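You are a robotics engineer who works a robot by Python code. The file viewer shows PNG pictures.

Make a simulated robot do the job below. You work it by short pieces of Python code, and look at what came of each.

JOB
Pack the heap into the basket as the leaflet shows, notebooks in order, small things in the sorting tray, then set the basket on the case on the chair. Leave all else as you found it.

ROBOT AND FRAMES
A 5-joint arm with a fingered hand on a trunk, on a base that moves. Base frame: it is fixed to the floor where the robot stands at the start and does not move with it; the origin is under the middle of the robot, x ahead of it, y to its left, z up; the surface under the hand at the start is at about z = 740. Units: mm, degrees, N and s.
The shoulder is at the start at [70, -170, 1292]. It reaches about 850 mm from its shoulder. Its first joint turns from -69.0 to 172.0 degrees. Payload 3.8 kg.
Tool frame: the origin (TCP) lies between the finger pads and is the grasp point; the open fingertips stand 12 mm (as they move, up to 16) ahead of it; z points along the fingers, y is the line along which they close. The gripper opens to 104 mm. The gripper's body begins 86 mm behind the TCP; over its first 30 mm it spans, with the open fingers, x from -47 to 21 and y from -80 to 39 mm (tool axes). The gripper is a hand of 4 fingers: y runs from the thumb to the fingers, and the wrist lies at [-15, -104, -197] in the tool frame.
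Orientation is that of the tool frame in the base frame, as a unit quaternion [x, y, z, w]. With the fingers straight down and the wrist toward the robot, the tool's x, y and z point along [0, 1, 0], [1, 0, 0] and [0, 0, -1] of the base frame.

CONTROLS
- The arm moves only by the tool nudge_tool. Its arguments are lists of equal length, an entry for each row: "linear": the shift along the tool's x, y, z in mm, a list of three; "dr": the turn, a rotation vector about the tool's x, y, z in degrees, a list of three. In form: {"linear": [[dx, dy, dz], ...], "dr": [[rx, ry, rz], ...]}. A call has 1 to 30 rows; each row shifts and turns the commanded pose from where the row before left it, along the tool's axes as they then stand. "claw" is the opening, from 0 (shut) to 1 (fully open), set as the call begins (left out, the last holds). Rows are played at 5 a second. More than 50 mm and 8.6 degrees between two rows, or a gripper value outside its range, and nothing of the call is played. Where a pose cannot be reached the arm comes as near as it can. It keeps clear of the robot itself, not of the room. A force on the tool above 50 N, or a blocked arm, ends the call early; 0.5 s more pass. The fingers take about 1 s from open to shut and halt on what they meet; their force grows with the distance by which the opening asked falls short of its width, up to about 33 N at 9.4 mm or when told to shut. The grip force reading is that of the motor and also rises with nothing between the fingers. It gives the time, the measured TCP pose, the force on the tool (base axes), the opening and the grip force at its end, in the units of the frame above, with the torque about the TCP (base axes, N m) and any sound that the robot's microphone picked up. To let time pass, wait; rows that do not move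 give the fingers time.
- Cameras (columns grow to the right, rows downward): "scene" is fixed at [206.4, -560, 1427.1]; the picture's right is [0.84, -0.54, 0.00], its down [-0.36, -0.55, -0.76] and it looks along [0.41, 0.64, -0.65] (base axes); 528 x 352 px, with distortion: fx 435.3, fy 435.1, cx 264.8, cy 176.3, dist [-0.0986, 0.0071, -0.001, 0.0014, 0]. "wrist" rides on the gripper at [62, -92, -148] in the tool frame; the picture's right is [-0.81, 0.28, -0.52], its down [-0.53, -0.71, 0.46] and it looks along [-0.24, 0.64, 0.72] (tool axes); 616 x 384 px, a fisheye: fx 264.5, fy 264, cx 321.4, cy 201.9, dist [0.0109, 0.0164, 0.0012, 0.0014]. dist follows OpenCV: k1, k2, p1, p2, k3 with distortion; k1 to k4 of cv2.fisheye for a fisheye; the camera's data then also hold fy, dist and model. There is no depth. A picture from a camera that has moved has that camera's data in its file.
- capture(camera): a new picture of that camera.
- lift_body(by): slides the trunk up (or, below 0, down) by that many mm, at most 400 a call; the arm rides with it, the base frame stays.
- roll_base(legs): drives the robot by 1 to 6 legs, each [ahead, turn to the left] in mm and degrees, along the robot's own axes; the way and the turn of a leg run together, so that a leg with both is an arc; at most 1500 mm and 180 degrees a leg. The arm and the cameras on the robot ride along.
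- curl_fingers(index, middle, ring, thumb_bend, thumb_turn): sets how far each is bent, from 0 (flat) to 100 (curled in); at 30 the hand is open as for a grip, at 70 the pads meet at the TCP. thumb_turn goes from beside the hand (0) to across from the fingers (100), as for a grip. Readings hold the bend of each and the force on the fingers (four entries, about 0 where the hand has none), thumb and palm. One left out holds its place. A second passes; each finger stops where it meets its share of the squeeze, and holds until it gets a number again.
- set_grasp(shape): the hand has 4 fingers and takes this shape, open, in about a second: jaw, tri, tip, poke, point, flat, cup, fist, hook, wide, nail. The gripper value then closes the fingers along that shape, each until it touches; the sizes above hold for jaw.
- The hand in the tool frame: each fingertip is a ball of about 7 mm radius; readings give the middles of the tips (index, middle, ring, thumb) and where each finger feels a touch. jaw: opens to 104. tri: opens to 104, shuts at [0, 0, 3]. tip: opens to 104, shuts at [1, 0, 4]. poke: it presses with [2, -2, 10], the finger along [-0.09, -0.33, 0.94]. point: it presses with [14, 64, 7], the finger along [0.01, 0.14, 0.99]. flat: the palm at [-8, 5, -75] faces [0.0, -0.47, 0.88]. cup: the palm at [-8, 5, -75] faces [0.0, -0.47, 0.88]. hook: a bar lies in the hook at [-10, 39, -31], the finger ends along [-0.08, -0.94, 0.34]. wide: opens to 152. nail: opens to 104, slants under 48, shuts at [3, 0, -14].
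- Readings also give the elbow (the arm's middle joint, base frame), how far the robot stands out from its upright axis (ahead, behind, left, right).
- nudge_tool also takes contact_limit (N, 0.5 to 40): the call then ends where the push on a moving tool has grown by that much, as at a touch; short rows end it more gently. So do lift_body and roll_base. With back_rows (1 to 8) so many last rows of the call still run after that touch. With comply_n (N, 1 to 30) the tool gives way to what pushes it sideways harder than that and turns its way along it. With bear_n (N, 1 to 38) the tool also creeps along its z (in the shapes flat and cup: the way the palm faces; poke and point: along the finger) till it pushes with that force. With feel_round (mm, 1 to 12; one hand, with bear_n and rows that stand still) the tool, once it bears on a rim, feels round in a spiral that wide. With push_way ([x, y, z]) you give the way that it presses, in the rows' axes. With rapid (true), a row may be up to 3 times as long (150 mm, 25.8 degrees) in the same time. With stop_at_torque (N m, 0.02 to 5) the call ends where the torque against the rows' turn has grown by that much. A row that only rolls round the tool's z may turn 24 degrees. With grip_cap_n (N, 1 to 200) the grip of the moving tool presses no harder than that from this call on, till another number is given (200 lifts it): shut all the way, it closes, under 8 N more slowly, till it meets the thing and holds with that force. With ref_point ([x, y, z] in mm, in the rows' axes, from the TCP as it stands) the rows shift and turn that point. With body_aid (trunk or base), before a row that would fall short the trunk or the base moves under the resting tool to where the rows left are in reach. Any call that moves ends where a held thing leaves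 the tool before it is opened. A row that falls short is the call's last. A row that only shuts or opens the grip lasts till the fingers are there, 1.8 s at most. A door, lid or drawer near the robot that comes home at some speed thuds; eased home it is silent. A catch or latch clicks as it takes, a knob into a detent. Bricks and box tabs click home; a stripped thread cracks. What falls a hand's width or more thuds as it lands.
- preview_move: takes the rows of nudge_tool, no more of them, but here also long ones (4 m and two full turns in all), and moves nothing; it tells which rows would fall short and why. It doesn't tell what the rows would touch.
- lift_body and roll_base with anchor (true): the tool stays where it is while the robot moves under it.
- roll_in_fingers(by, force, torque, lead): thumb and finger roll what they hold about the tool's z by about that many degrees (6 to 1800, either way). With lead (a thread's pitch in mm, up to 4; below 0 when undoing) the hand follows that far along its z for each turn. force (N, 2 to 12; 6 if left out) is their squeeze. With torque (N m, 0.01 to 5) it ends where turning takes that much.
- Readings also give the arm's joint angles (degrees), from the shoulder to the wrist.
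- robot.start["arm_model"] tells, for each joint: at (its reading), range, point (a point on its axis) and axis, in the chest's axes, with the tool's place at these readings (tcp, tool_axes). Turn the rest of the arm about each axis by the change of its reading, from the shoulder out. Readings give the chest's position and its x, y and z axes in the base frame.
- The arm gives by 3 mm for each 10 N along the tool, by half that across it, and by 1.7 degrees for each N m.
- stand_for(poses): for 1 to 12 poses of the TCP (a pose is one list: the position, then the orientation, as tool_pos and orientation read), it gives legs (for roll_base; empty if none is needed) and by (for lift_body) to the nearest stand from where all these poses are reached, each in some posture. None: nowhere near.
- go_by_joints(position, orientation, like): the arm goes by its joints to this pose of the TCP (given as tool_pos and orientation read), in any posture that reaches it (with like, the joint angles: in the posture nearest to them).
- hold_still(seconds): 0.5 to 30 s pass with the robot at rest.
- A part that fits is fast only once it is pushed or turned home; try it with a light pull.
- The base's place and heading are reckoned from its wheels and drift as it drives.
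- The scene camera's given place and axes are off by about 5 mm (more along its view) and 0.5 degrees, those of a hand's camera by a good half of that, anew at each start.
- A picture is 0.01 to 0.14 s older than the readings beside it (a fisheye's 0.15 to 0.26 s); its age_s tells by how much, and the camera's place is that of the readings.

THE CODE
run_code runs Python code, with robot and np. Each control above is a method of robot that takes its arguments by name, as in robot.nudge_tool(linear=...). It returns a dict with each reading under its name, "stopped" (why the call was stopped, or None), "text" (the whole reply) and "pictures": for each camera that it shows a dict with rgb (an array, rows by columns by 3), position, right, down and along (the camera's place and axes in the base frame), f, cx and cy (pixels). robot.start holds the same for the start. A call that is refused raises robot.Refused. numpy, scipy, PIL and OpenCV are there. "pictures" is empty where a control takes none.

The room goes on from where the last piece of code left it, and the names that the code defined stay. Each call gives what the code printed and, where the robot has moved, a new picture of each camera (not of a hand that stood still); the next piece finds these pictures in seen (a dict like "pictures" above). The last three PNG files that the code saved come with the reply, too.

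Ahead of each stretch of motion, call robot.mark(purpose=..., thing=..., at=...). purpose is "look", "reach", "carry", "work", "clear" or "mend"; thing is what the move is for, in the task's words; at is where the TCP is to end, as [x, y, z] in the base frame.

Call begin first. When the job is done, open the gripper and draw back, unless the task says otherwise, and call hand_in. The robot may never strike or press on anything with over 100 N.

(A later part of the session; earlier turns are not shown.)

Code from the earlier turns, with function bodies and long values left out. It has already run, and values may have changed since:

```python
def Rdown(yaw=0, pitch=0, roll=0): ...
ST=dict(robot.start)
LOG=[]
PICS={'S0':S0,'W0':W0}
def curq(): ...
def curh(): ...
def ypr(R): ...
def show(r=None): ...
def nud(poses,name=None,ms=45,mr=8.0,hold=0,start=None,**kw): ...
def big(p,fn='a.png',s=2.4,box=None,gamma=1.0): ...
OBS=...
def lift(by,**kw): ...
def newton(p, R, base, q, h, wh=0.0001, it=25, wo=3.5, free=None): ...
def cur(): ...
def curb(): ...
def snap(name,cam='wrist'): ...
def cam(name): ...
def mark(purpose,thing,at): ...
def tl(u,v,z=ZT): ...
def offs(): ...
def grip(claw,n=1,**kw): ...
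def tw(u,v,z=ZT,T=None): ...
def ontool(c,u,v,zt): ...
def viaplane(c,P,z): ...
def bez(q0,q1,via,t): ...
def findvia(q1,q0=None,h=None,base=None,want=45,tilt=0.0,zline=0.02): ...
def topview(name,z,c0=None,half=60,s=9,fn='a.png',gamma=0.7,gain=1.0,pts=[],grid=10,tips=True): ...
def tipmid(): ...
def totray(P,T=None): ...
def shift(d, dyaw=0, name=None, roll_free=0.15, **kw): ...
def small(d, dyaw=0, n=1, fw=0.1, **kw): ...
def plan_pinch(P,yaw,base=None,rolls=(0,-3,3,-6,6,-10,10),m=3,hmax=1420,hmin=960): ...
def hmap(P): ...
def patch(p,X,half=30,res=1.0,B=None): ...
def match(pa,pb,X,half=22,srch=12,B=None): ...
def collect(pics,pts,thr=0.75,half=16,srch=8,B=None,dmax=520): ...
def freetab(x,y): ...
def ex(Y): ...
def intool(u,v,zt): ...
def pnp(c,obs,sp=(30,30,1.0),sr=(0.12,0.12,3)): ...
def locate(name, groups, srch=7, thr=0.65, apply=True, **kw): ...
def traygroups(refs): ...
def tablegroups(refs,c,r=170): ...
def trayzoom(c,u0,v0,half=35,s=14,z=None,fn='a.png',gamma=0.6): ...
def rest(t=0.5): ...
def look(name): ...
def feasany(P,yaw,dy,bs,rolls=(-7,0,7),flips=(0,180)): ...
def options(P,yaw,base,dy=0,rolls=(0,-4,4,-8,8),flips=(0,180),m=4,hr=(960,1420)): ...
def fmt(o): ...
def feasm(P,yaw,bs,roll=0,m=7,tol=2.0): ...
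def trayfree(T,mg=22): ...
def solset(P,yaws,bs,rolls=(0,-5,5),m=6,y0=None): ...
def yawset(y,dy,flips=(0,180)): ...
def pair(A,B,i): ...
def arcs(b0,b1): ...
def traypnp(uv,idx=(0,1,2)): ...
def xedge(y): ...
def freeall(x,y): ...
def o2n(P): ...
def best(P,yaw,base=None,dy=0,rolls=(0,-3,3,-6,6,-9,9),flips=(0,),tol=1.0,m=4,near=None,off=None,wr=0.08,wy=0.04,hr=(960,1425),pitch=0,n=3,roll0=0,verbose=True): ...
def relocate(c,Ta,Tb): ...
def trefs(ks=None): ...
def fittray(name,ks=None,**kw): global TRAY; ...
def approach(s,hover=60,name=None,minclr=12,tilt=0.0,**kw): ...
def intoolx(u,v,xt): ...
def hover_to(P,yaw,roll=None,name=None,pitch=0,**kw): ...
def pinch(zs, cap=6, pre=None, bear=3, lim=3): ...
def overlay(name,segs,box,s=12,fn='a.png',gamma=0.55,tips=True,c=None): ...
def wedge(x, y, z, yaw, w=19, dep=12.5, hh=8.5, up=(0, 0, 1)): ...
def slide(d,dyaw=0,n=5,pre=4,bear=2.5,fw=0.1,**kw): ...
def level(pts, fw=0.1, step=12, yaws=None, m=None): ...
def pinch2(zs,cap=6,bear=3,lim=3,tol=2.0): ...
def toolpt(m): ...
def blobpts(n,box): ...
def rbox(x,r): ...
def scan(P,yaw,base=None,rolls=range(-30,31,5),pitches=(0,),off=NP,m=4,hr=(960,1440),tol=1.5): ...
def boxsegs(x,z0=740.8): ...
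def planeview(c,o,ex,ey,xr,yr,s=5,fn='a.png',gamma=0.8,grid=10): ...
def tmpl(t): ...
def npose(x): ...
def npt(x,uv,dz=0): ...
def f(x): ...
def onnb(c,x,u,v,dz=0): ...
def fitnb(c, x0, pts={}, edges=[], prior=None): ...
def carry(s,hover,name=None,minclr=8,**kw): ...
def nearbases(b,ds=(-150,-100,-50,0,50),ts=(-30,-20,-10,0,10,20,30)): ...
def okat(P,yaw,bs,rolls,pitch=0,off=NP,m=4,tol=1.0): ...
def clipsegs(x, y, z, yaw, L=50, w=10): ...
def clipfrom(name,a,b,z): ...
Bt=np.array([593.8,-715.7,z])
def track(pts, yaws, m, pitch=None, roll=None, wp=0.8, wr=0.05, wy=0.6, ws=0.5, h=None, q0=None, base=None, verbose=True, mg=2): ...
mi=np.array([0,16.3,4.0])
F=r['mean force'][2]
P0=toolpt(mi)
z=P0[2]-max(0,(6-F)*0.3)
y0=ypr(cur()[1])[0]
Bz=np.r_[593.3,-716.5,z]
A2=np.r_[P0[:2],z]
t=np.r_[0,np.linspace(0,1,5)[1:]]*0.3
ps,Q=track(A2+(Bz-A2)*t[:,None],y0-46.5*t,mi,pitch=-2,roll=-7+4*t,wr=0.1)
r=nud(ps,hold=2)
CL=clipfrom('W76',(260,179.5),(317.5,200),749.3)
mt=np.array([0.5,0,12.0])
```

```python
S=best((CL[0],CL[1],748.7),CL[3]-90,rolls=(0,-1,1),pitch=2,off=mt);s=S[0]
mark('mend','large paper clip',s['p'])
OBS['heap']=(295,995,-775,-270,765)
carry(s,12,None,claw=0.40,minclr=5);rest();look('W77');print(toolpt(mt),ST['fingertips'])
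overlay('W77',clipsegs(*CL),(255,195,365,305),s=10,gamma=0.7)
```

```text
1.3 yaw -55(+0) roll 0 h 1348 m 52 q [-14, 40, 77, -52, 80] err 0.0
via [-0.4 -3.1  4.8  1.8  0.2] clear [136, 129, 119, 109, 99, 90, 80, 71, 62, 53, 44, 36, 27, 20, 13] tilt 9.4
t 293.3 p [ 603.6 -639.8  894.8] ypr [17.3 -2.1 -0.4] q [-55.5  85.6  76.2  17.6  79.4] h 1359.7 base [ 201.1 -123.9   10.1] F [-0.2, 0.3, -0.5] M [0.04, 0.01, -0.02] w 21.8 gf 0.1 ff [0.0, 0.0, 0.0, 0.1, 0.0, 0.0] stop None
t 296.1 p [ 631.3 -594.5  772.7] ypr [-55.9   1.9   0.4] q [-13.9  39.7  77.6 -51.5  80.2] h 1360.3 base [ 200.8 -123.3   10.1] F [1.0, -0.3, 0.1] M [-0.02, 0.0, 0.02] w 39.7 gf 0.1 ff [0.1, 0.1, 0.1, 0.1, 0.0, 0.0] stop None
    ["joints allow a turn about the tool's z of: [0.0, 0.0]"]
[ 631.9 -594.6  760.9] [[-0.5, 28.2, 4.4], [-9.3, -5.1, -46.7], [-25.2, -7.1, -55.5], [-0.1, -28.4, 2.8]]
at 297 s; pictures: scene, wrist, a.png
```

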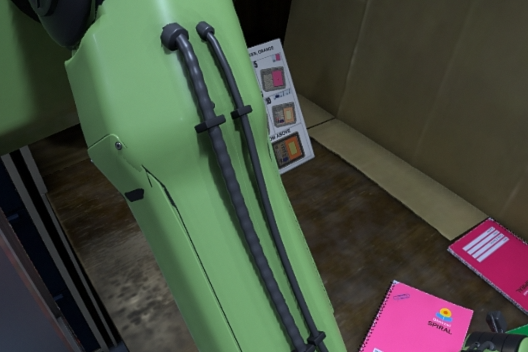

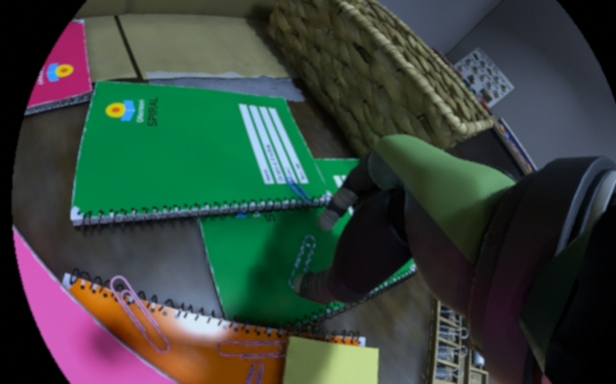

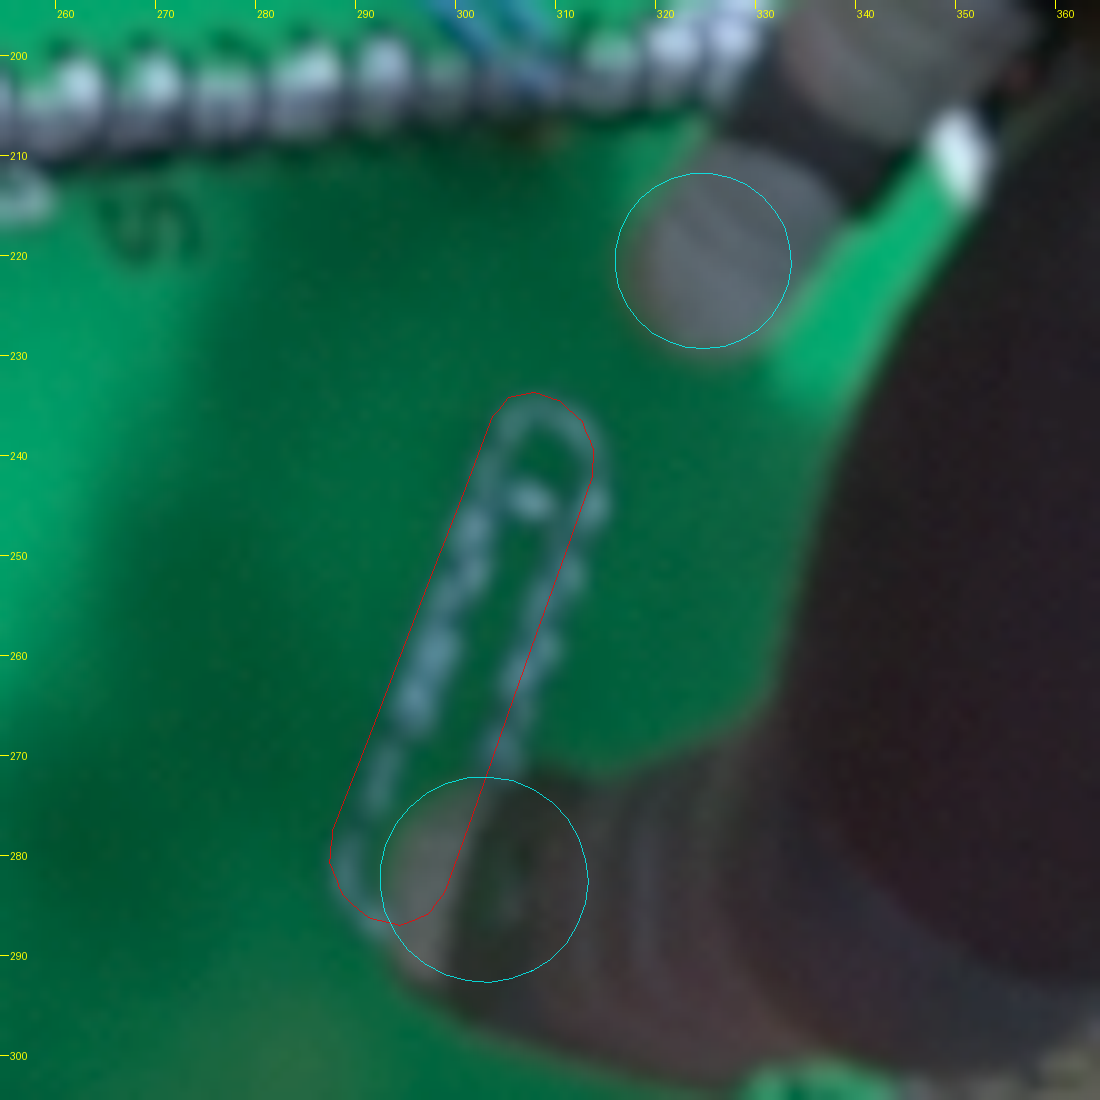

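```python
lift(-18,contact_limit=5);print(toolpt(mt))
grip(0.40,n=3,bear_n=3.5);print(toolpt(mt))
snap('W78');overlay('W78',clipsegs(*CL),(255,195,365,305),s=10,gamma=0.7)
```

```text
t 298.7 p [ 630.8 -593.7  760.7] ypr [-55.8   2.1   0.3] q [-14.1  39.8  77.9 -51.7  80.3] h 1345.1 base [ 200.9 -123.1   10.1] F [-0.4, -0.9, 3.5] M [0.07, 0.05, 0.03] w 41.8 gf 0.1 ff [0.0, 0.1, 0.1, 0.0, 3.1, 0.0] stop the force on the tool changed by as much as was asked; the commanded pose is now the measured one
    ['touch: [-, -, -, [3.3, -30.8, 12.4]]', 'stopped: the force on the tool changed by as much as was asked; the commanded pose is now the measured one']
[ 631.5 -593.8  748.7]
t 299.4 p [ 630.7 -593.7  761.1] ypr [-55.8   2.1   0.3] q [-14.1  39.8  77.9 -51.6  80.3] h 1345.1 base [ 200.6 -122.7   10.1] F [-0.6, -1.0, 4.8] M [0.12, 0.09, 0.04] w 41.8 gf 0.1 ff [0.1, 0.0, 0.0, 0.1, 4.5, 0.0] stop None
    ['mean force: [-0.68, -1.37, 3.97]', 'touch: [-, -, -, [3.8, -32.0, 12.3]]', "joints allow a turn about the tool's z of: [0.0, 0.0]"]
[ 631.4 -593.8  749.1]
at 299 s; pictures: scene, wrist, a.png
```

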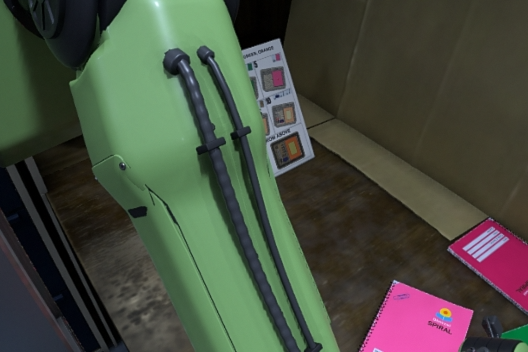

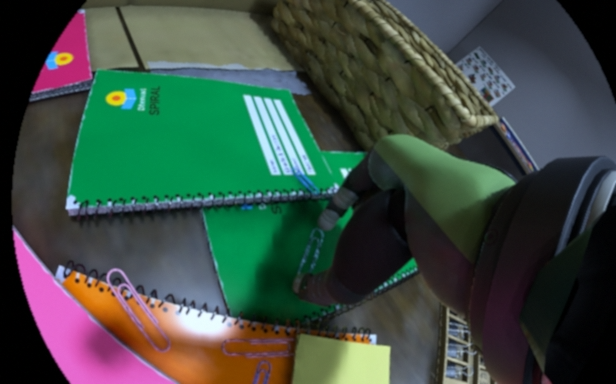

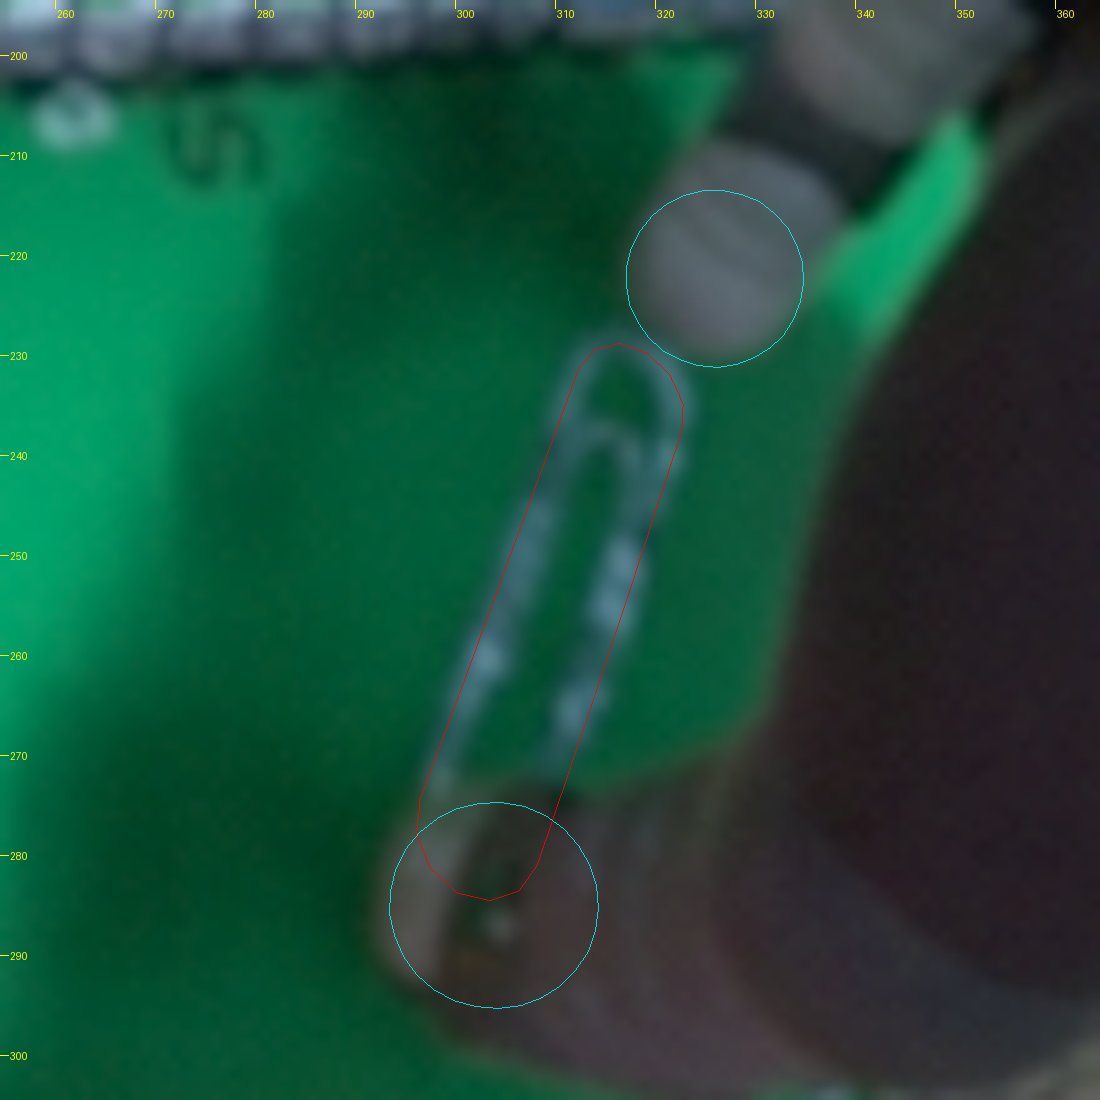

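```python
import inspect, time
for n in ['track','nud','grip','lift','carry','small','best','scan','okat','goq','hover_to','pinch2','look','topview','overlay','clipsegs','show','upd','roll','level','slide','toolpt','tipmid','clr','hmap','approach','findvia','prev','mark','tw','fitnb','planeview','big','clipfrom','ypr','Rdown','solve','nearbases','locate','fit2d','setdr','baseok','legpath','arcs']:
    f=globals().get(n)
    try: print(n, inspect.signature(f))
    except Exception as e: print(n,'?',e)
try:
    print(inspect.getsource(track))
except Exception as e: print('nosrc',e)
print(cur()); print(curq(),curb(),curh())
```

```text
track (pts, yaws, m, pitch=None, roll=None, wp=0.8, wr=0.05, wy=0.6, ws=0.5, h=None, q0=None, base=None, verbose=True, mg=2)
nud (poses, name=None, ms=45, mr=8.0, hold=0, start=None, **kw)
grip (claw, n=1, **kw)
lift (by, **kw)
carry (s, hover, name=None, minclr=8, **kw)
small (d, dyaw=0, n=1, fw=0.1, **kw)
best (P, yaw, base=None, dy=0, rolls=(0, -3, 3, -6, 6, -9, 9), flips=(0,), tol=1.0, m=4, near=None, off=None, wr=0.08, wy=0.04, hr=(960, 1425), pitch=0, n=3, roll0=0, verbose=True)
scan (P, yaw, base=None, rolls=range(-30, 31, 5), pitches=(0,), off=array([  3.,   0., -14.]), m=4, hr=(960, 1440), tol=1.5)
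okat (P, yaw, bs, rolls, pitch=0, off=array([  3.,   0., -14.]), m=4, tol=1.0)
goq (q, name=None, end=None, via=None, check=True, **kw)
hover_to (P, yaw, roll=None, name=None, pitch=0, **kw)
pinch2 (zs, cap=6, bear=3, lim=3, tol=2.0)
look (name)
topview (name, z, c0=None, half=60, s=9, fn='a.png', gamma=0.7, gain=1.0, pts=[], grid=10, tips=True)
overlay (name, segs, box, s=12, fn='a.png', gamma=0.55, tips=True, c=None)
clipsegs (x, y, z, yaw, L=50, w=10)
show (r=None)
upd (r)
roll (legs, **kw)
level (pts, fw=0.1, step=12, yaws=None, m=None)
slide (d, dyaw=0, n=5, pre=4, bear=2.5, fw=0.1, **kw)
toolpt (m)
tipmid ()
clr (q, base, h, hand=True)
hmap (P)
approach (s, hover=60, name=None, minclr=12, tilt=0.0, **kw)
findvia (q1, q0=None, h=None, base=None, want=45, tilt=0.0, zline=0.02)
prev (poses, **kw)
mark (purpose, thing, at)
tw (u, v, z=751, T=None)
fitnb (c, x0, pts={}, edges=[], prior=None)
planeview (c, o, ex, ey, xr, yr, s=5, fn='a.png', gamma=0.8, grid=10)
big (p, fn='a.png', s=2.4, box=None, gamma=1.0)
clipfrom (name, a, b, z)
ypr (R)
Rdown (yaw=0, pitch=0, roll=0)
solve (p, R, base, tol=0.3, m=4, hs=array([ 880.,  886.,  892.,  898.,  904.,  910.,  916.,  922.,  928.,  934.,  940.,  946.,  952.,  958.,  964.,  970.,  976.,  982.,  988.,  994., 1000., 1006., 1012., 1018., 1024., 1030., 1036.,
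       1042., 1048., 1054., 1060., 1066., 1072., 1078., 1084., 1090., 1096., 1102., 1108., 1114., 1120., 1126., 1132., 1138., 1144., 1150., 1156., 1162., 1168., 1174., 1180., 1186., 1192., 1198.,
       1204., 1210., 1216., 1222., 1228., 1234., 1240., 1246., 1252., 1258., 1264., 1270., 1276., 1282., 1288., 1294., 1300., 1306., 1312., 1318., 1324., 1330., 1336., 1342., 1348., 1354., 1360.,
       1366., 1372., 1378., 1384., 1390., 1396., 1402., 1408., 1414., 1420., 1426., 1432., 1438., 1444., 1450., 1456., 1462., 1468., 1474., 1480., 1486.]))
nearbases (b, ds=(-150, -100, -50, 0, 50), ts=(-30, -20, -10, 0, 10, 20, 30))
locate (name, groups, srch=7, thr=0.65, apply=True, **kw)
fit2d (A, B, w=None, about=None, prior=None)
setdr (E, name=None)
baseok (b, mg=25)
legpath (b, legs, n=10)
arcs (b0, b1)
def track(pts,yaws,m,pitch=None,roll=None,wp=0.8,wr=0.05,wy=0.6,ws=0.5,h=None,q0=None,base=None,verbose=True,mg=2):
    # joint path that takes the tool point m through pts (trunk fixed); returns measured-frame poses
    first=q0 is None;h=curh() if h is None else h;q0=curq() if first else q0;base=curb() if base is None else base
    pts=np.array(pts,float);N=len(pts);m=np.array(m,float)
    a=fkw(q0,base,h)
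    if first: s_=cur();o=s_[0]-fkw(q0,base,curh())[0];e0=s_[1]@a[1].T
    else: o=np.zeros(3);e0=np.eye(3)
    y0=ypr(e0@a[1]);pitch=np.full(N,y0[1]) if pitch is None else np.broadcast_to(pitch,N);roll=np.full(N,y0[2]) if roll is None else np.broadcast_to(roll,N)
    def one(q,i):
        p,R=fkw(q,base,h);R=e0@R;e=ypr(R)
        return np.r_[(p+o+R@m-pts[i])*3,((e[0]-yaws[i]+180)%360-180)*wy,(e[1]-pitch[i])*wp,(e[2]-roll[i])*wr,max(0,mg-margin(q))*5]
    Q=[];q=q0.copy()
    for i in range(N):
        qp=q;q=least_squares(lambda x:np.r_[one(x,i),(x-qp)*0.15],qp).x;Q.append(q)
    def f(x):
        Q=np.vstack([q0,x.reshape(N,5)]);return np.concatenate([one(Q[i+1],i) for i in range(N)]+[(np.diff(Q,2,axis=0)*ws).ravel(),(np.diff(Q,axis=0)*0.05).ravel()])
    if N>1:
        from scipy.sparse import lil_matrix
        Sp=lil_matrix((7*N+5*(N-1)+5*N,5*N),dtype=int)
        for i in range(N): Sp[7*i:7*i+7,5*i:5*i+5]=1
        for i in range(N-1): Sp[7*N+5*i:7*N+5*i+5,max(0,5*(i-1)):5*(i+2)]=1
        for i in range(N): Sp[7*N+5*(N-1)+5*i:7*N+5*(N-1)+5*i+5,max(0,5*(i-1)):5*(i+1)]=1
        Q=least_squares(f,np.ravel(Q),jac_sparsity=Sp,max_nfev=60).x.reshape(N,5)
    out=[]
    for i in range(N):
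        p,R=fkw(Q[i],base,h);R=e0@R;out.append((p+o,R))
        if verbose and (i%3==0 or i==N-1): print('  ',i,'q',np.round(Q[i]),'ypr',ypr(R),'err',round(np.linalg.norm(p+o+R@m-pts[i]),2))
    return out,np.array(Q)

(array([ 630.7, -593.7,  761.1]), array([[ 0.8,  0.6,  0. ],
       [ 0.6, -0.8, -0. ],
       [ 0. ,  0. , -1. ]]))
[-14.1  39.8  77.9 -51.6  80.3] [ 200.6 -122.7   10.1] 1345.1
at 299 s; pictures: none, as the robot has not moved
```

```python
print(list(PICS)[-5:])
show()
print(ST)
```

```text
['W75', 'W75b', 'W76', 'W77', 'W78']
t 299.4 p [ 630.7 -593.7  761.1] ypr [-55.8   2.1   0.3] q [-14.1  39.8  77.9 -51.6  80.3] h 1345.1 base [ 200.6 -122.7   10.1] F [-0.6, -1.0, 4.8] M [0.12, 0.09, 0.04] w 41.8 gf 0.1 ff [0.1, 0.0, 0.0, 0.1, 4.5, 0.0] stop None
{'stopped': None, 'text': "clock: 299.4\ntool_pos: [602.9, -614.6, 761.1]\norientation: [0.96, 0.279, 0.008, 0.017]\nforce: [-0.6, -1.0, 4.8]\nmean force: [-0.68, -1.37, 3.97]\nmoment: [0.12, 0.09, 0.04]\ngripper_width: 41.8\ngripper_force: 0.1\nshape: tip\nbend: [54.0, 93.0, 95.0, 55.0, 100.0]\nfinger forces: [0.1, 0.0, 0.0, 0.1, 4.5, 0.0]\nfingertips: [[-0.5, 28.2, 4.4], [-9.3, -5.1, -46.7], [-25.2, -7.1, -55.5], [-0.2, -28.1, 3.5]]\ntouch: [-, -, -, [3.8, -32.0, 12.3]]\njoint angles: [-14.1, 39.8, 0.0, 77.9, 0.0, -51.6, 80.3]\nelbow: [277.0, -508.2, 1087.8]\njoints allow a turn about the tool's z of: [0.0, 0.0]\ntrunk travel left (down, up): [-801.0, 139.0]\nrobot x, y, heading: [188.0, -131.1, 8.5]\nstands out: [377.0, 272.0, 309.0, 586.0]\nchest position: [187.9, -130.2, 1345.1]\nchest axes: [[0.9896, 0.1437, 0.0005], [-0.1437, 0.9896, -0.0002], [-0.0005, 0.0001, 1.0]]", 'clock': 299.4, 'tool_pos': [602.9, -614.6, 761.1], 'orientation': [0.96, 0.279, 0.008, 0.017], 'force': [-0.6, -1.0, 4.8], 'moment':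 [0.12, 0.09, 0.04], 'gripper_width': 41.8, 'gripper_force': 0.1, 'shape': 'tip', 'bend': [54.0, 93.0, 95.0, 55.0, 100.0], 'finger forces': [0.1, 0.0, 0.0, 0.1, 4.5, 0.0], 'fingertips': [[-0.5, 28.2, 4.4], [-9.3, -5.1, -46.7], [-25.2, -7.1, -55.5], [-0.2, -28.1, 3.5]], 'joint angles': [-14.1, 39.8, 0.0, 77.9, 0.0, -51.6, 80.3], 'elbow': [277.0, -508.2, 1087.8], 'trunk travel left (down, up)': [-801.0, 139.0], 'robot x, y, heading': [188.0, -131.1, 8.5], 'stands out': [377.0, 272.0, 309.0, 586.0], 'chest position': [187.9, -130.2, 1345.1], 'chest axes': [[0.9896, 0.1437, 0.0005], [-0.1437, 0.9896, -0.0002], [-0.0005, 0.0001, 1.0]], 'pictures': {'scene': {'position': array([ 206.4, -560. , 1427.1]), 'right': array([ 0.8, -0.5,  0. ]), 'down': array([-0.4, -0.5, -0.8]), 'along': array([ 0.4,  0.6, -0.7]), 'f': 435.3, 'cx': 264.8, 'cy': 176.3, 'fy': 435.1, 'dist': array([-0.1,  0. , -0. ,  0. ,  0. ]), 'model': 'radial', 'age_s': 0.047, 'rgb': array([[[ 18,  25,  38],
        [ 17,  24,  37],
        [ 14,  21,  34],
        ...,
        [ 64,  61,  49],
        [ 62,  60,  47],
        [ 62,  61,  48]],

       [[ 14,  20,  34],
        [ 15,  21,  35],
        [ 16,  22,  36],
        ...,
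        [ 62,  59,  47],
        [ 63,  61,  49],
        [ 62,  61,  48]],

       [[ 15,  20,  35],
        [ 15,  21,  35],
        [ 15,  21,  34],
        ...,
        [ 63,  60,  48],
        [ 63,  61,  49],
        [ 63,  61,  48]],

       ...,

       [[ 50,  58,  73],
        [ 51,  59,  73],
        [ 51,  59,  73],
        ...,
        [  0, 119,  61],
        [  0, 118,  60],
        [  0, 117,  60]],

       [[ 51,  59,  74],
        [ 51,  58,  73],
        [ 51,  58,  72],
        ...,
        [  0, 120,  61],
        [  0, 118,  60],
        [  0, 119,  61]],

       [[ 49,  58,  72],
        [ 51,  59,  74],
        [ 49,  57,  72],
        ...,
        [  0, 120,  61],
        [  0, 120,  61],
        [  0, 119,  61]]], shape=(352, 528, 3), dtype=uint8)}, 'wrist': {'position': array([ 347.3, -376.1, 1052.8]), 'right': array([ 0.3, -0.8,  0.5]), 'down': array([-0.7, -0.5, -0.5]), 'along': array([ 0.6, -0.2, -0.7]), 'f': 264.5, 'cx': 321.4, 'cy': 201.9, 'fy': 264.0, 'dist': array([0., 0., 0., 0.]), 'model': 'fisheye', 'age_s': 0.217, 'rgb': array([[[0, 1, 0],
        [0, 0, 0],
        [0, 0, 0],
        ...,
        [0, 1, 0],
        [0, 1, 0],
        [1, 2, 0]],

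       [[1, 2, 1],
        [0, 1, 0],
        [0, 0, 0],
        ...,
        [1, 2, 1],
        [0, 1, 0],
        [1, 2, 0]],

       [[1, 1, 0],
        [1, 1, 1],
        [0, 0, 0],
        ...,
        [1, 1, 1],
        [0, 1, 0],
        [0, 0, 0]],

       ...,

       [[0, 0, 0],
        [0, 0, 0],
        [0, 1, 1],
        ...,
        [0, 0, 0],
        [1, 1, 1],
        [0, 0, 0]],

       [[0, 1, 1],
        [0, 1, 0],
        [0, 0, 0],
        ...,
        [0, 1, 0],
        [0, 0, 0],
        [0, 0, 0]],

       [[1, 1, 1],
        [0, 1, 0],
        [0, 0, 0],
        ...,
        [0, 0, 0],
        [0, 0, 0],
        [0, 0, 0]]], shape=(384, 616, 3), dtype=uint8), 'DR': array([0., 0., 0.]), 'mask': array([[1, 1, 1, ..., 1, 1, 1],
       [1, 1, 1, ..., 1, 1, 1],
       [1, 1, 1, ..., 1, 1, 1],
       ...,
       [1, 1, 1, ..., 1, 1, 1],
       [1, 1, 1, ..., 1, 1, 1],
       [1, 1, 1, ..., 1, 1, 1]], shape=(384, 616), dtype=uint8), 'st': {'stopped': None, 'text': 'clock: 0.0\ntool_pos: [439.7, -438.8, 903.2]\norientation: [0.707, 0.708, 0.001, -0.001]\nforce: [-0.7, -0.3, 0.2]\nmoment: [-0.02, 0.01, 0.02]\ngripper_width: 103.6\ngripper_force: 0.1\nshape: jaw\nbend: [30.0, 30.0, 30.0, 30.0, 97.0]\nfinger forces: [0.0, 0.0, 0.0, 0.0, 0.0, 0.0]\nfingertips: [[6.5, 58.6, 3.4], [-10.9, 59.5, 4.4], [-27.5, 58.7, -0.3], [-0.2, -58.2, 1.8]]\njoint angles: [-53.0, 108.9, 0.0, 104.0, 0.0, -13.9, 108.9]\nelbow: [174.7, -491.8, 1334.2]\ntrunk travel left (down, up): [-744.0, 196.0]\nrobot x, y, heading: [-0.2, 3.5, -0.0]\nstands out: [516.0, 272.0, 309.0, 560.0]\nchest position: [0.3, 0.2, 1291.3]\nchest axes: [[1.0, 0.0, 0.0], [0.0, 1.0, 0.0003], [0.0, -0.0003, 1.0]]', 'clock': 0.0, 'tool_pos': [439.7, -438.8, 903.2], 'orientation': [0.707, 0.708, 0.001, -0.001],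 'force': [-0.7, -0.3, 0.2], 'moment': [-0.02, 0.01, 0.02], 'gripper_width': 103.6, 'gripper_force': 0.1, 'shape': 'jaw', 'bend': [30.0, 30.0, 30.0, 30.0, 97.0], 'finger forces': [0.0, 0.0, 0.0, 0.0, 0.0, 0.0], 'fingertips': [[6.5, 58.6, 3.4], [-10.9, 59.5, 4.4], [-27.5, 58.7, -0.3], [-0.2, -58.2, 1.8]], 'joint angles': [-53.0, 108.9, 0.0, 104.0, 0.0, -13.9, 108.9], 'elbow': [174.7, -491.8, 1334.2], 'trunk travel left (down, up)': [-744.0, 196.0], 'robot x, y, heading': [-0.2, 3.5, -0.0], 'stands out': [516.0, 272.0, 309.0, 560.0], 'chest position': [0.3, 0.2, 1291.3], 'chest axes': [[1.0, 0.0, 0.0], [0.0, 1.0, 0.0003], [0.0, -0.0003, 1.0]], 'pictures': {...}, 'arm_model': {'at': [-53.0, 108.86, 0.0, 103.96, 0.0, -13.95, 108.86], 'range': [[-66.0, 170.0], [-23.0, 147.0], [0.0, 0.0], [2.0, 144.0], [0.0, 0.0], [-115.0, 115.0], [-172.0, 172.0]], 'point': [[70.0, -100.1, 0.1], [70.0, -169.2, 0.1], [96.3, -265.6, 20.0], [175.5, -490.5, 42.6], [234.5, -497.0, -32.1], [335.1, -453.1, -190.5], [368.2, -453.1, -234.4]], 'axis': [[0.0, -1.0, 0.0003], [-0.6019, 0.0002, 0.7986], [0.0, 0.0, 0.0], [0.7557, 0.3235, 0.5695], [0.0, 0.0, 0.0], [0.7557, 0.3235, 0.5695], [0.6018, -0.0001, -0.7986]], 'slides': [False, False, False, False, False, False, False], 'tcp': [439.6, -438.1, -387.8], 'tool_axes': [[-0.0001, 1.0, -0.0002], [1.0, 0.0001, 0.0], [0.0, -0.0002, -1.0]]}}}}, 'arm_model': {'at': [-53.0, 108.86, 0.0, 103.96, 0.0, -13.95, 108.86], 'range': [[-66.0, 170.0], [-23.0, 147.0], [0.0, 0.0], [2.0, 144.0], [0.0, 0.0], [-115.0, 115.0], [-172.0, 172.0]], 'point': [[70.0, -100.1, 0.1], [70.0, -169.2, 0.1], [96.3, -265.6, 20.0], [175.5, -490.5, 42.6], [234.5, -497.0, -32.1], [335.1, -453.1, -190.5], [368.2, -453.1, -234.4]], 'axis': [[0.0, -1.0, 0.0003], [-0.6019, 0.0002, 0.7986], [0.0, 0.0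, 0.0], [0.7557, 0.3235, 0.5695], [0.0, 0.0, 0.0], [0.7557, 0.3235, 0.5695], [0.6018, -0.0001, -0.7986]], 'slides': [False, False, False, False, False, False, False], 'tcp': [439.6, -438.1, -387.8], 'tool_axes': [[-0.0001, 1.0, -0.0002], [1.0, 0.0001, 0.0], [0.0, -0.0002, -1.0]]}, "joints allow a turn about the tool's z of": [0.0, 0.0], 'mean force': [-0.68, -1.37, 3.97], 'touch': [None, None, None, [3.8, -32.0, 12.3]], 'out of reach, approached as far as the arm can': "row 5 (row 5: the arm can't take that pose from this posture; short by 0.0 mm and 0.0 degrees)"}
at 299 s; pictures: none, as the robot has not moved
```

```python
snap('W79')
big(PICS['W79'],'a.png',s=2.2,gamma=0.7)
sc=robot.capture(camera='scene')['pictures']['scene']
big(sc,'b.png',s=2.4)
topview('W79',748.7,half=45,s=10,fn='c.png')
```

```text
tips [ 646.2 -617.4  757.7] [ 614.8 -570.7  756.6] mid [ 630.5 -594.1  757.2]
at 299 s; pictures: a.png, b.png, c.png
```

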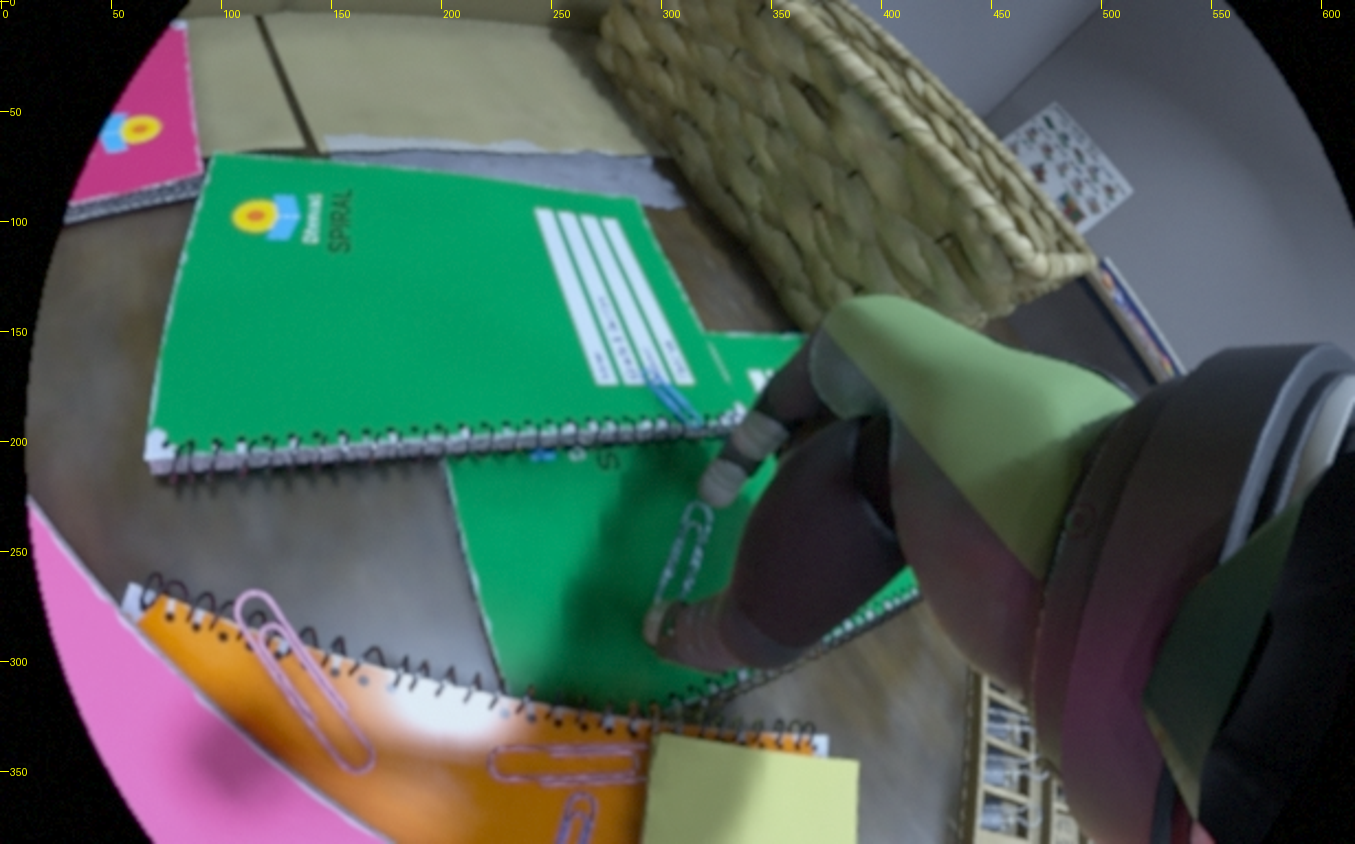

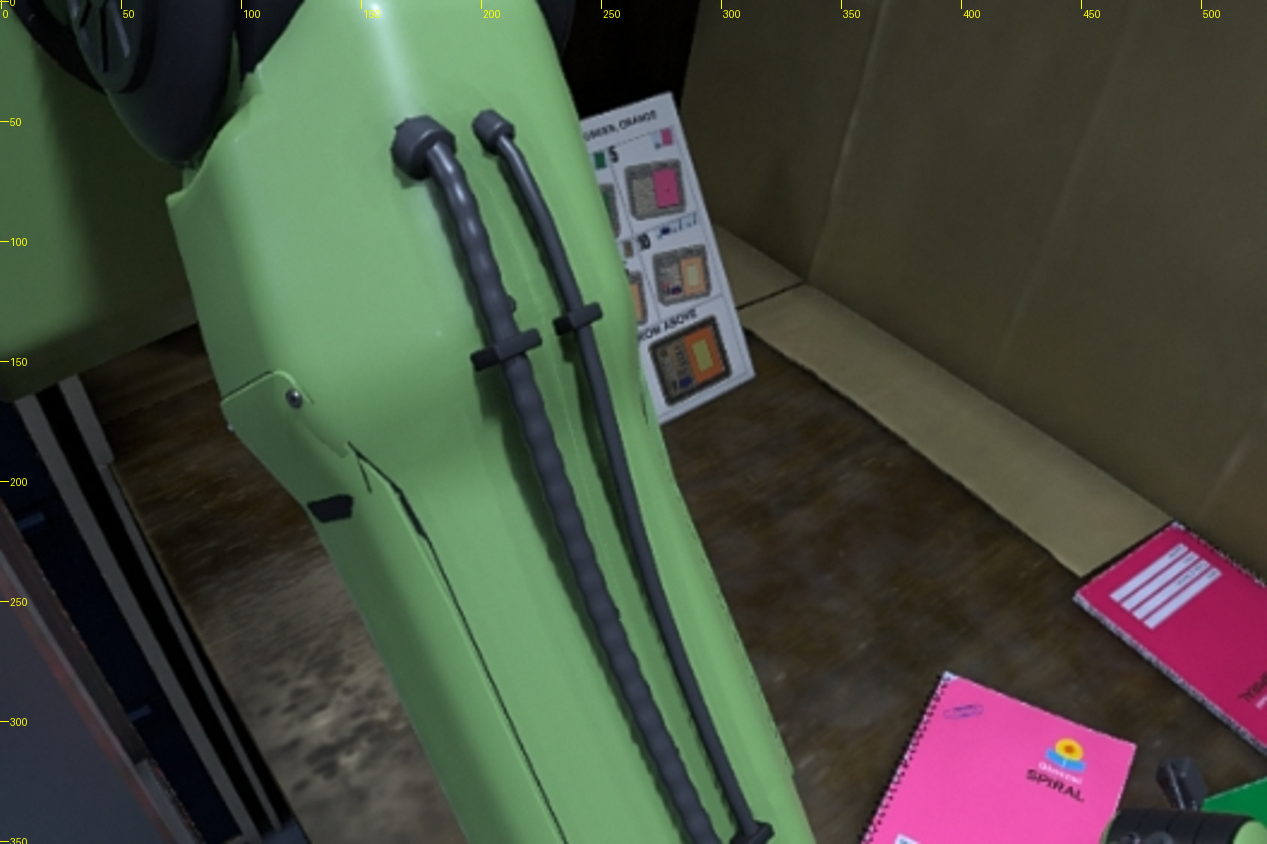

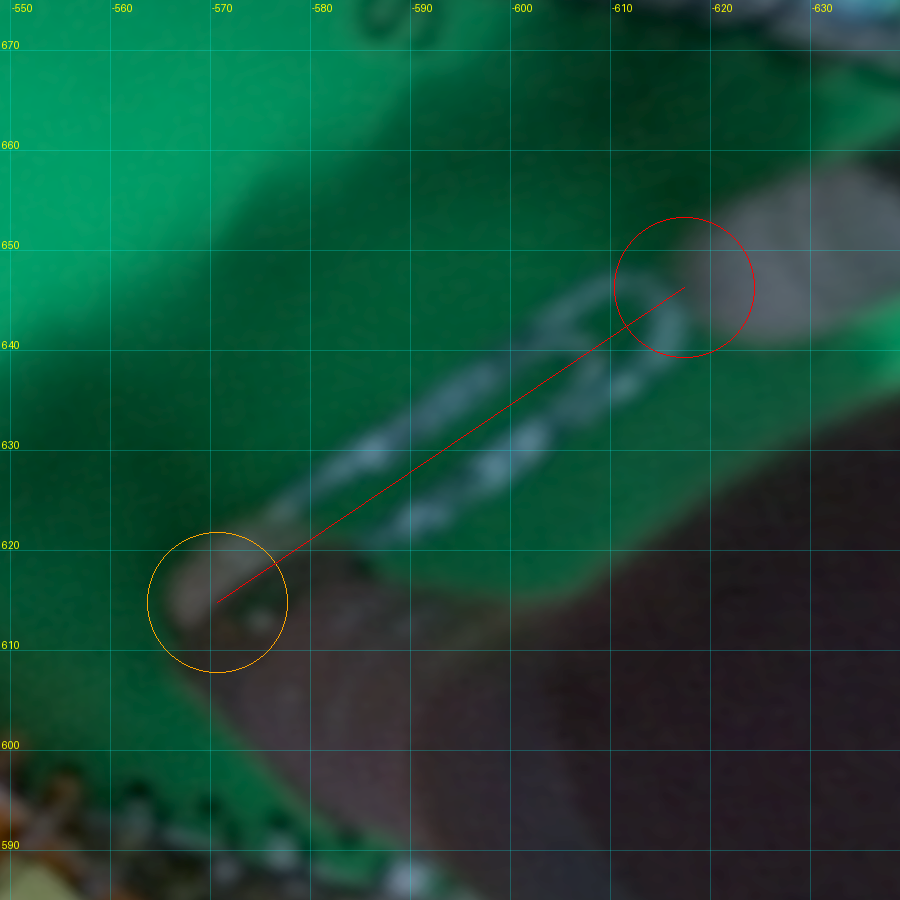

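```python
mark('reach','large light-blue paper clip',cur()[0])
ps,Q=track([toolpt(mt)],[ypr(cur()[1])[0]],mt,pitch=-0.3)
r=nud(ps,hold=4,bear_n=3)
print(ST['touch'],ST['fingertips'],tipmid())
```

```text
0 q [-12.  39.  77. -56.  76.] ypr [-56.    1.2  -3.5] err 0.01
t 300.7 p [ 632.4 -592.4  760.7] ypr [-56.1   1.2  -3.6] q [-11.5  38.8  77.  -56.2  76.3] h 1345.1 base [ 201.  -122.7   10.1] F [0.8, 0.3, 1.9] M [0.09, 0.04, 0.02] w 42.6 gf 0.1 ff [0.1, 0.0, 0.0, 0.0, 1.4, 0.0] stop None
    ['mean force: [-0.15, -0.63, 2.04]', 'touch: [-, -, -, [5.3, -33.7, 11.8]]', "joints allow a turn about the tool's z of: [0.0, 0.0]"]
[None, None, None, [5.3, -33.7, 11.8]] [[-0.5, 28.2, 4.4], [-9.3, -5.1, -46.7], [-25.2, -7.1, -55.5], [1.4, -30.1, 2.8]] [ 632.1 -591.5  757.1]
at 301 s; pictures: scene, wrist
```

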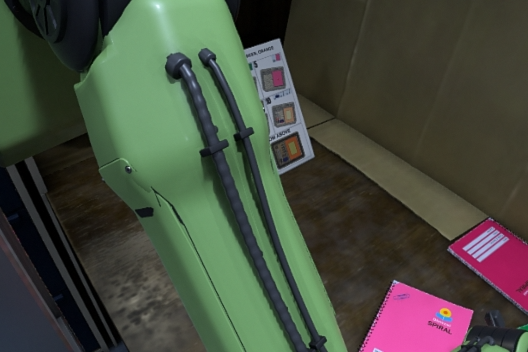

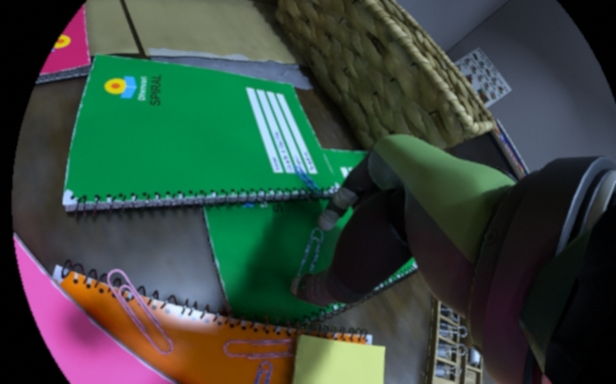

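```python
P=toolpt(mt);print(P)
for pi in (1.2,0,-0.5,-1,-2):
    R=Rdown(-56,pi,0);q,h,ep,er=newton(P-R@mt-offs(),R,curb(),curq(),curh());print(pi,q,round(h,1),ep,er)
print(scan(P,-56,pitches=(-0.5,),off=mt,rolls=range(-10,11,5),tol=0.4))
look('W80');topview('W80',748.7,half=45,s=10,fn='c.png')
big(PICS['W80'],'a.png',s=8,box=(270,190,370,310),gamma=0.6)
```

```text
[ 632.4 -592.7  748.7]
1.2 [-12.2  38.3  74.1 -49.8  78.6] 1358.8 2.0548373517578857e-07 2.0361816943515814e-07
0 [ -9.4  36.3  68.  -46.2  76.2] 1379.2 4.954466383503662e-07 4.97340600964764e-07
-0.5 [ -8.1  35.5  65.2 -44.6  75.2] 1387.9 6.299533402232613e-07 6.408740890793242e-07
-1 [ -6.7  34.7  62.1 -42.8  74.2] 1396.8 7.927901857022915e-07 8.241340727299167e-07
-2 [ -3.5  33.1  55.3 -38.9  72. ] 1414.8 1.0373316800183835e-06 1.091030307128032e-06
{(-0.5, -10): (1336, 1340), (-0.5, -5): (1360, 1368), (-0.5, 0): (1384, 1392), (-0.5, 5): (1404, 1412), (-0.5, 10): (1424, 1436)}
tips [ 645.9 -617.3  756.8] [ 614.9 -570.3  757.8] mid [ 630.4 -593.8  757.3]
at 301 s; pictures: scene, wrist, c.png, a.png
```

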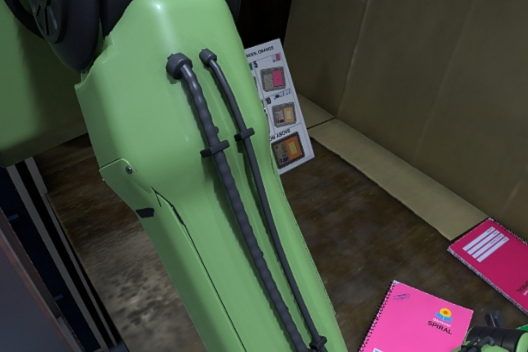

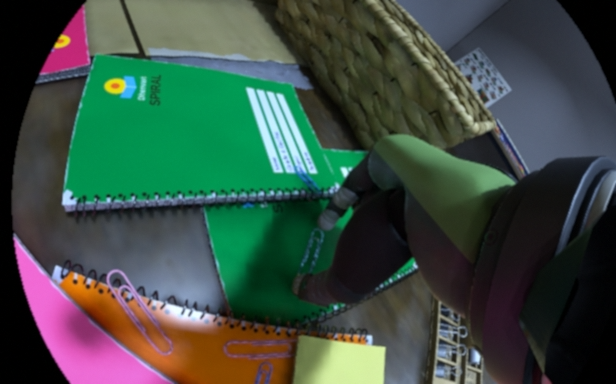

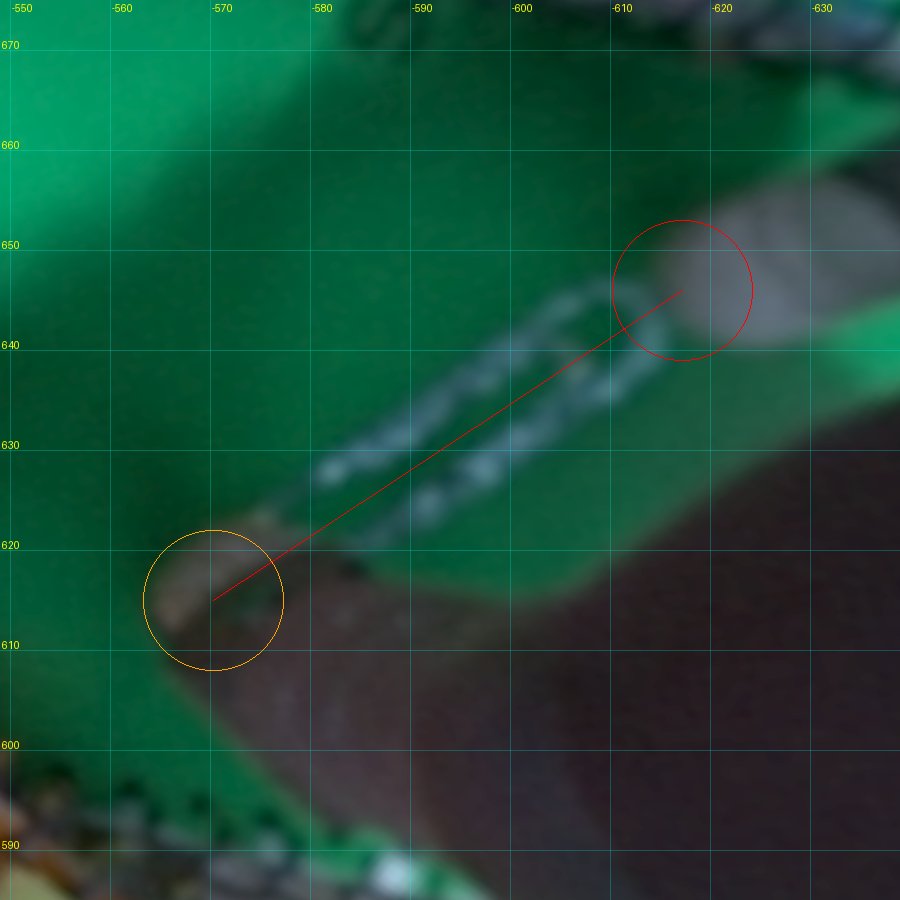

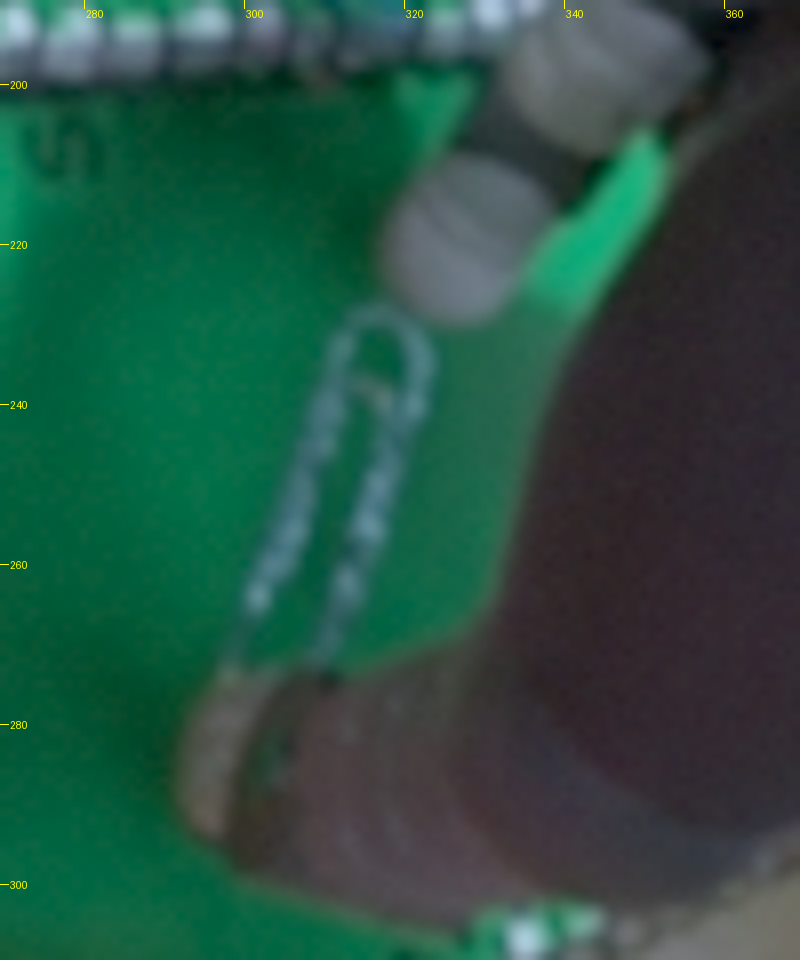

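```python
show();print(ST['touch'],ST['fingertips'],ST.get('mean force'))
for l in LOG[-6:]: print(l['clock'],l['tool_pos'],l['finger forces'],l['fingertips'][0],l['fingertips'][3],l.get('touch'))
```

```text
t 301.2 p [ 630.8 -593.3  760.6] ypr [-56.2   1.1  -3.7] q [-11.4  38.8  76.9 -56.1  76.2] h 1345.0 base [ 201.3 -123.2   10.1] F [0.1, 0.1, 0.8] M [-0.01, 0.03, 0.02] w 43.2 gf 0.0 ff [0.0, 0.0, 0.0, 0.0, 0.1, 0.1] stop None
[None, None, None, [5.3, -33.7, 11.8]] [[-0.5, 28.2, 4.4], [-9.3, -5.1, -46.7], [-25.2, -7.1, -55.5], [-0.3, -28.0, 2.3]] [0.23, 0.19, 0.84]
296.6 [603.5, -615.4, 772.8] [0.0, 0.1, 0.0, 0.1, 0.0, 0.1] [-0.5, 28.2, 4.4] [-0.1, -28.4, 2.8] None
297.1 [603.4, -615.5, 772.9] [0.0, 0.0, 0.0, 0.1, 0.1, 0.0] [-0.5, 28.2, 4.4] [-0.1, -28.4, 2.8] None
298.7 [603.0, -614.6, 760.7] [0.0, 0.1, 0.1, 0.0, 3.1, 0.0] [-0.5, 28.2, 4.4] [-1.7, -27.9, 3.5] [None, None, None, [3.3, -30.8, 12.4]]
299.4 [602.9, -614.6, 761.1] [0.1, 0.0, 0.0, 0.1, 4.5, 0.0] [-0.5, 28.2, 4.4] [-0.2, -28.1, 3.5] [None, None, None, [3.8, -32.0, 12.3]]
300.7 [604.7, -613.3, 760.7] [0.1, 0.0, 0.0, 0.0, 1.4, 0.0] [-0.5, 28.2, 4.4] [1.4, -30.1, 2.8] [None, None, None, [5.3, -33.7, 11.8]]
301.2 [603.1, -614.2, 760.6] [0.0, 0.0, 0.0, 0.0, 0.1, 0.1] [-0.5, 28.2, 4.4] [-0.3, -28.0, 2.3] None
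at 301 s; pictures: none, as the robot has not moved
```

```python
r=grip(0.40,n=5,bear_n=4,grip_cap_n=5)
print(ST['touch'],ST['fingertips'])
ff=ST['finger forces']
if ff[0]>0.5:
    r=grip(0,n=5,bear_n=3,grip_cap_n=5)
    print(ST['touch'],ST['fingertips'])
    snap('W81');big(PICS['W81'],'a.png',s=8,box=(270,190,370,310),gamma=0.6)
```

```text
t 302.8 p [ 632.1 -592.   760.5] ypr [-56.1   1.1  -3.5] q [-11.3  38.6  76.9 -56.2  76. ] h 1345.1 base [ 200.5 -122.8   10.1] F [-0.3, -2.4, 6.7] M [0.16, 0.12, 0.05] w 40.7 gf 0.0 ff [0.0, 0.0, 0.0, 0.0, 6.9, 0.0] stop None
    ['mean force: [-0.13, -1.12, 6.45]', 'touch: [-, -, -, [3.1, -30.7, 12.4]]', "joints allow a turn about the tool's z of: [0.0, 0.0]"]
[None, None, None, [3.1, -30.7, 12.4]] [[-0.5, 28.2, 4.4], [-9.3, -5.1, -46.7], [-25.2, -7.1, -55.5], [-0.7, -27.2, 2.9]]
at 303 s; pictures: scene, wrist
```

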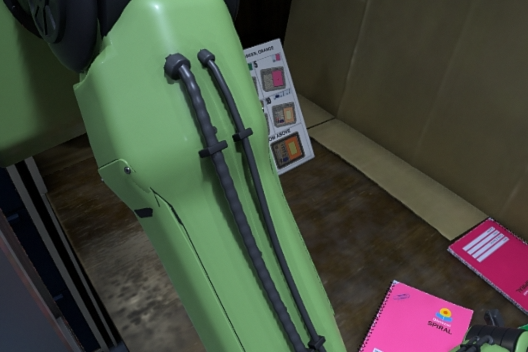

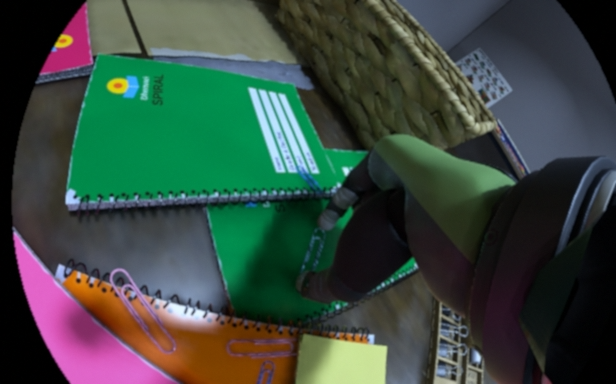

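```python
lift(10)
r=lift(48,anchor=True)
print(toolpt(mt))
```

```text
t 303.6 p [ 632.  -593.9  769.8] ypr [-56.    1.1  -3.5] q [-11.3  38.7  76.3 -55.6  76.1] h 1358.3 base [ 200.5 -123.4   10.1] F [0.5, -0.1, -0.4] M [0.02, -0.01, 0.02] w 42.4 gf 0.0 ff [0.0, 0.0, 0.0, 0.0, 0.1, 0.0] stop None
t 304.5 p [ 631.5 -593.5  771.1] ypr [-56.    0.5  -3.2] q [-10.3  37.8  73.8 -53.8  75.4] h 1367.8 base [ 201.3 -121.9   10.1] F [-0.6, -0.1, 0.2] M [-0.02, -0.02, 0.05] w 42.3 gf 0.0 ff [0.0, 0.0, 0.0, 0.0, 0.0, 0.1] stop None
    ['out of reach, approached as far as the arm can: row 1']
[ 631.4 -593.7  759.1]
at 304 s; pictures: scene, wrist
```

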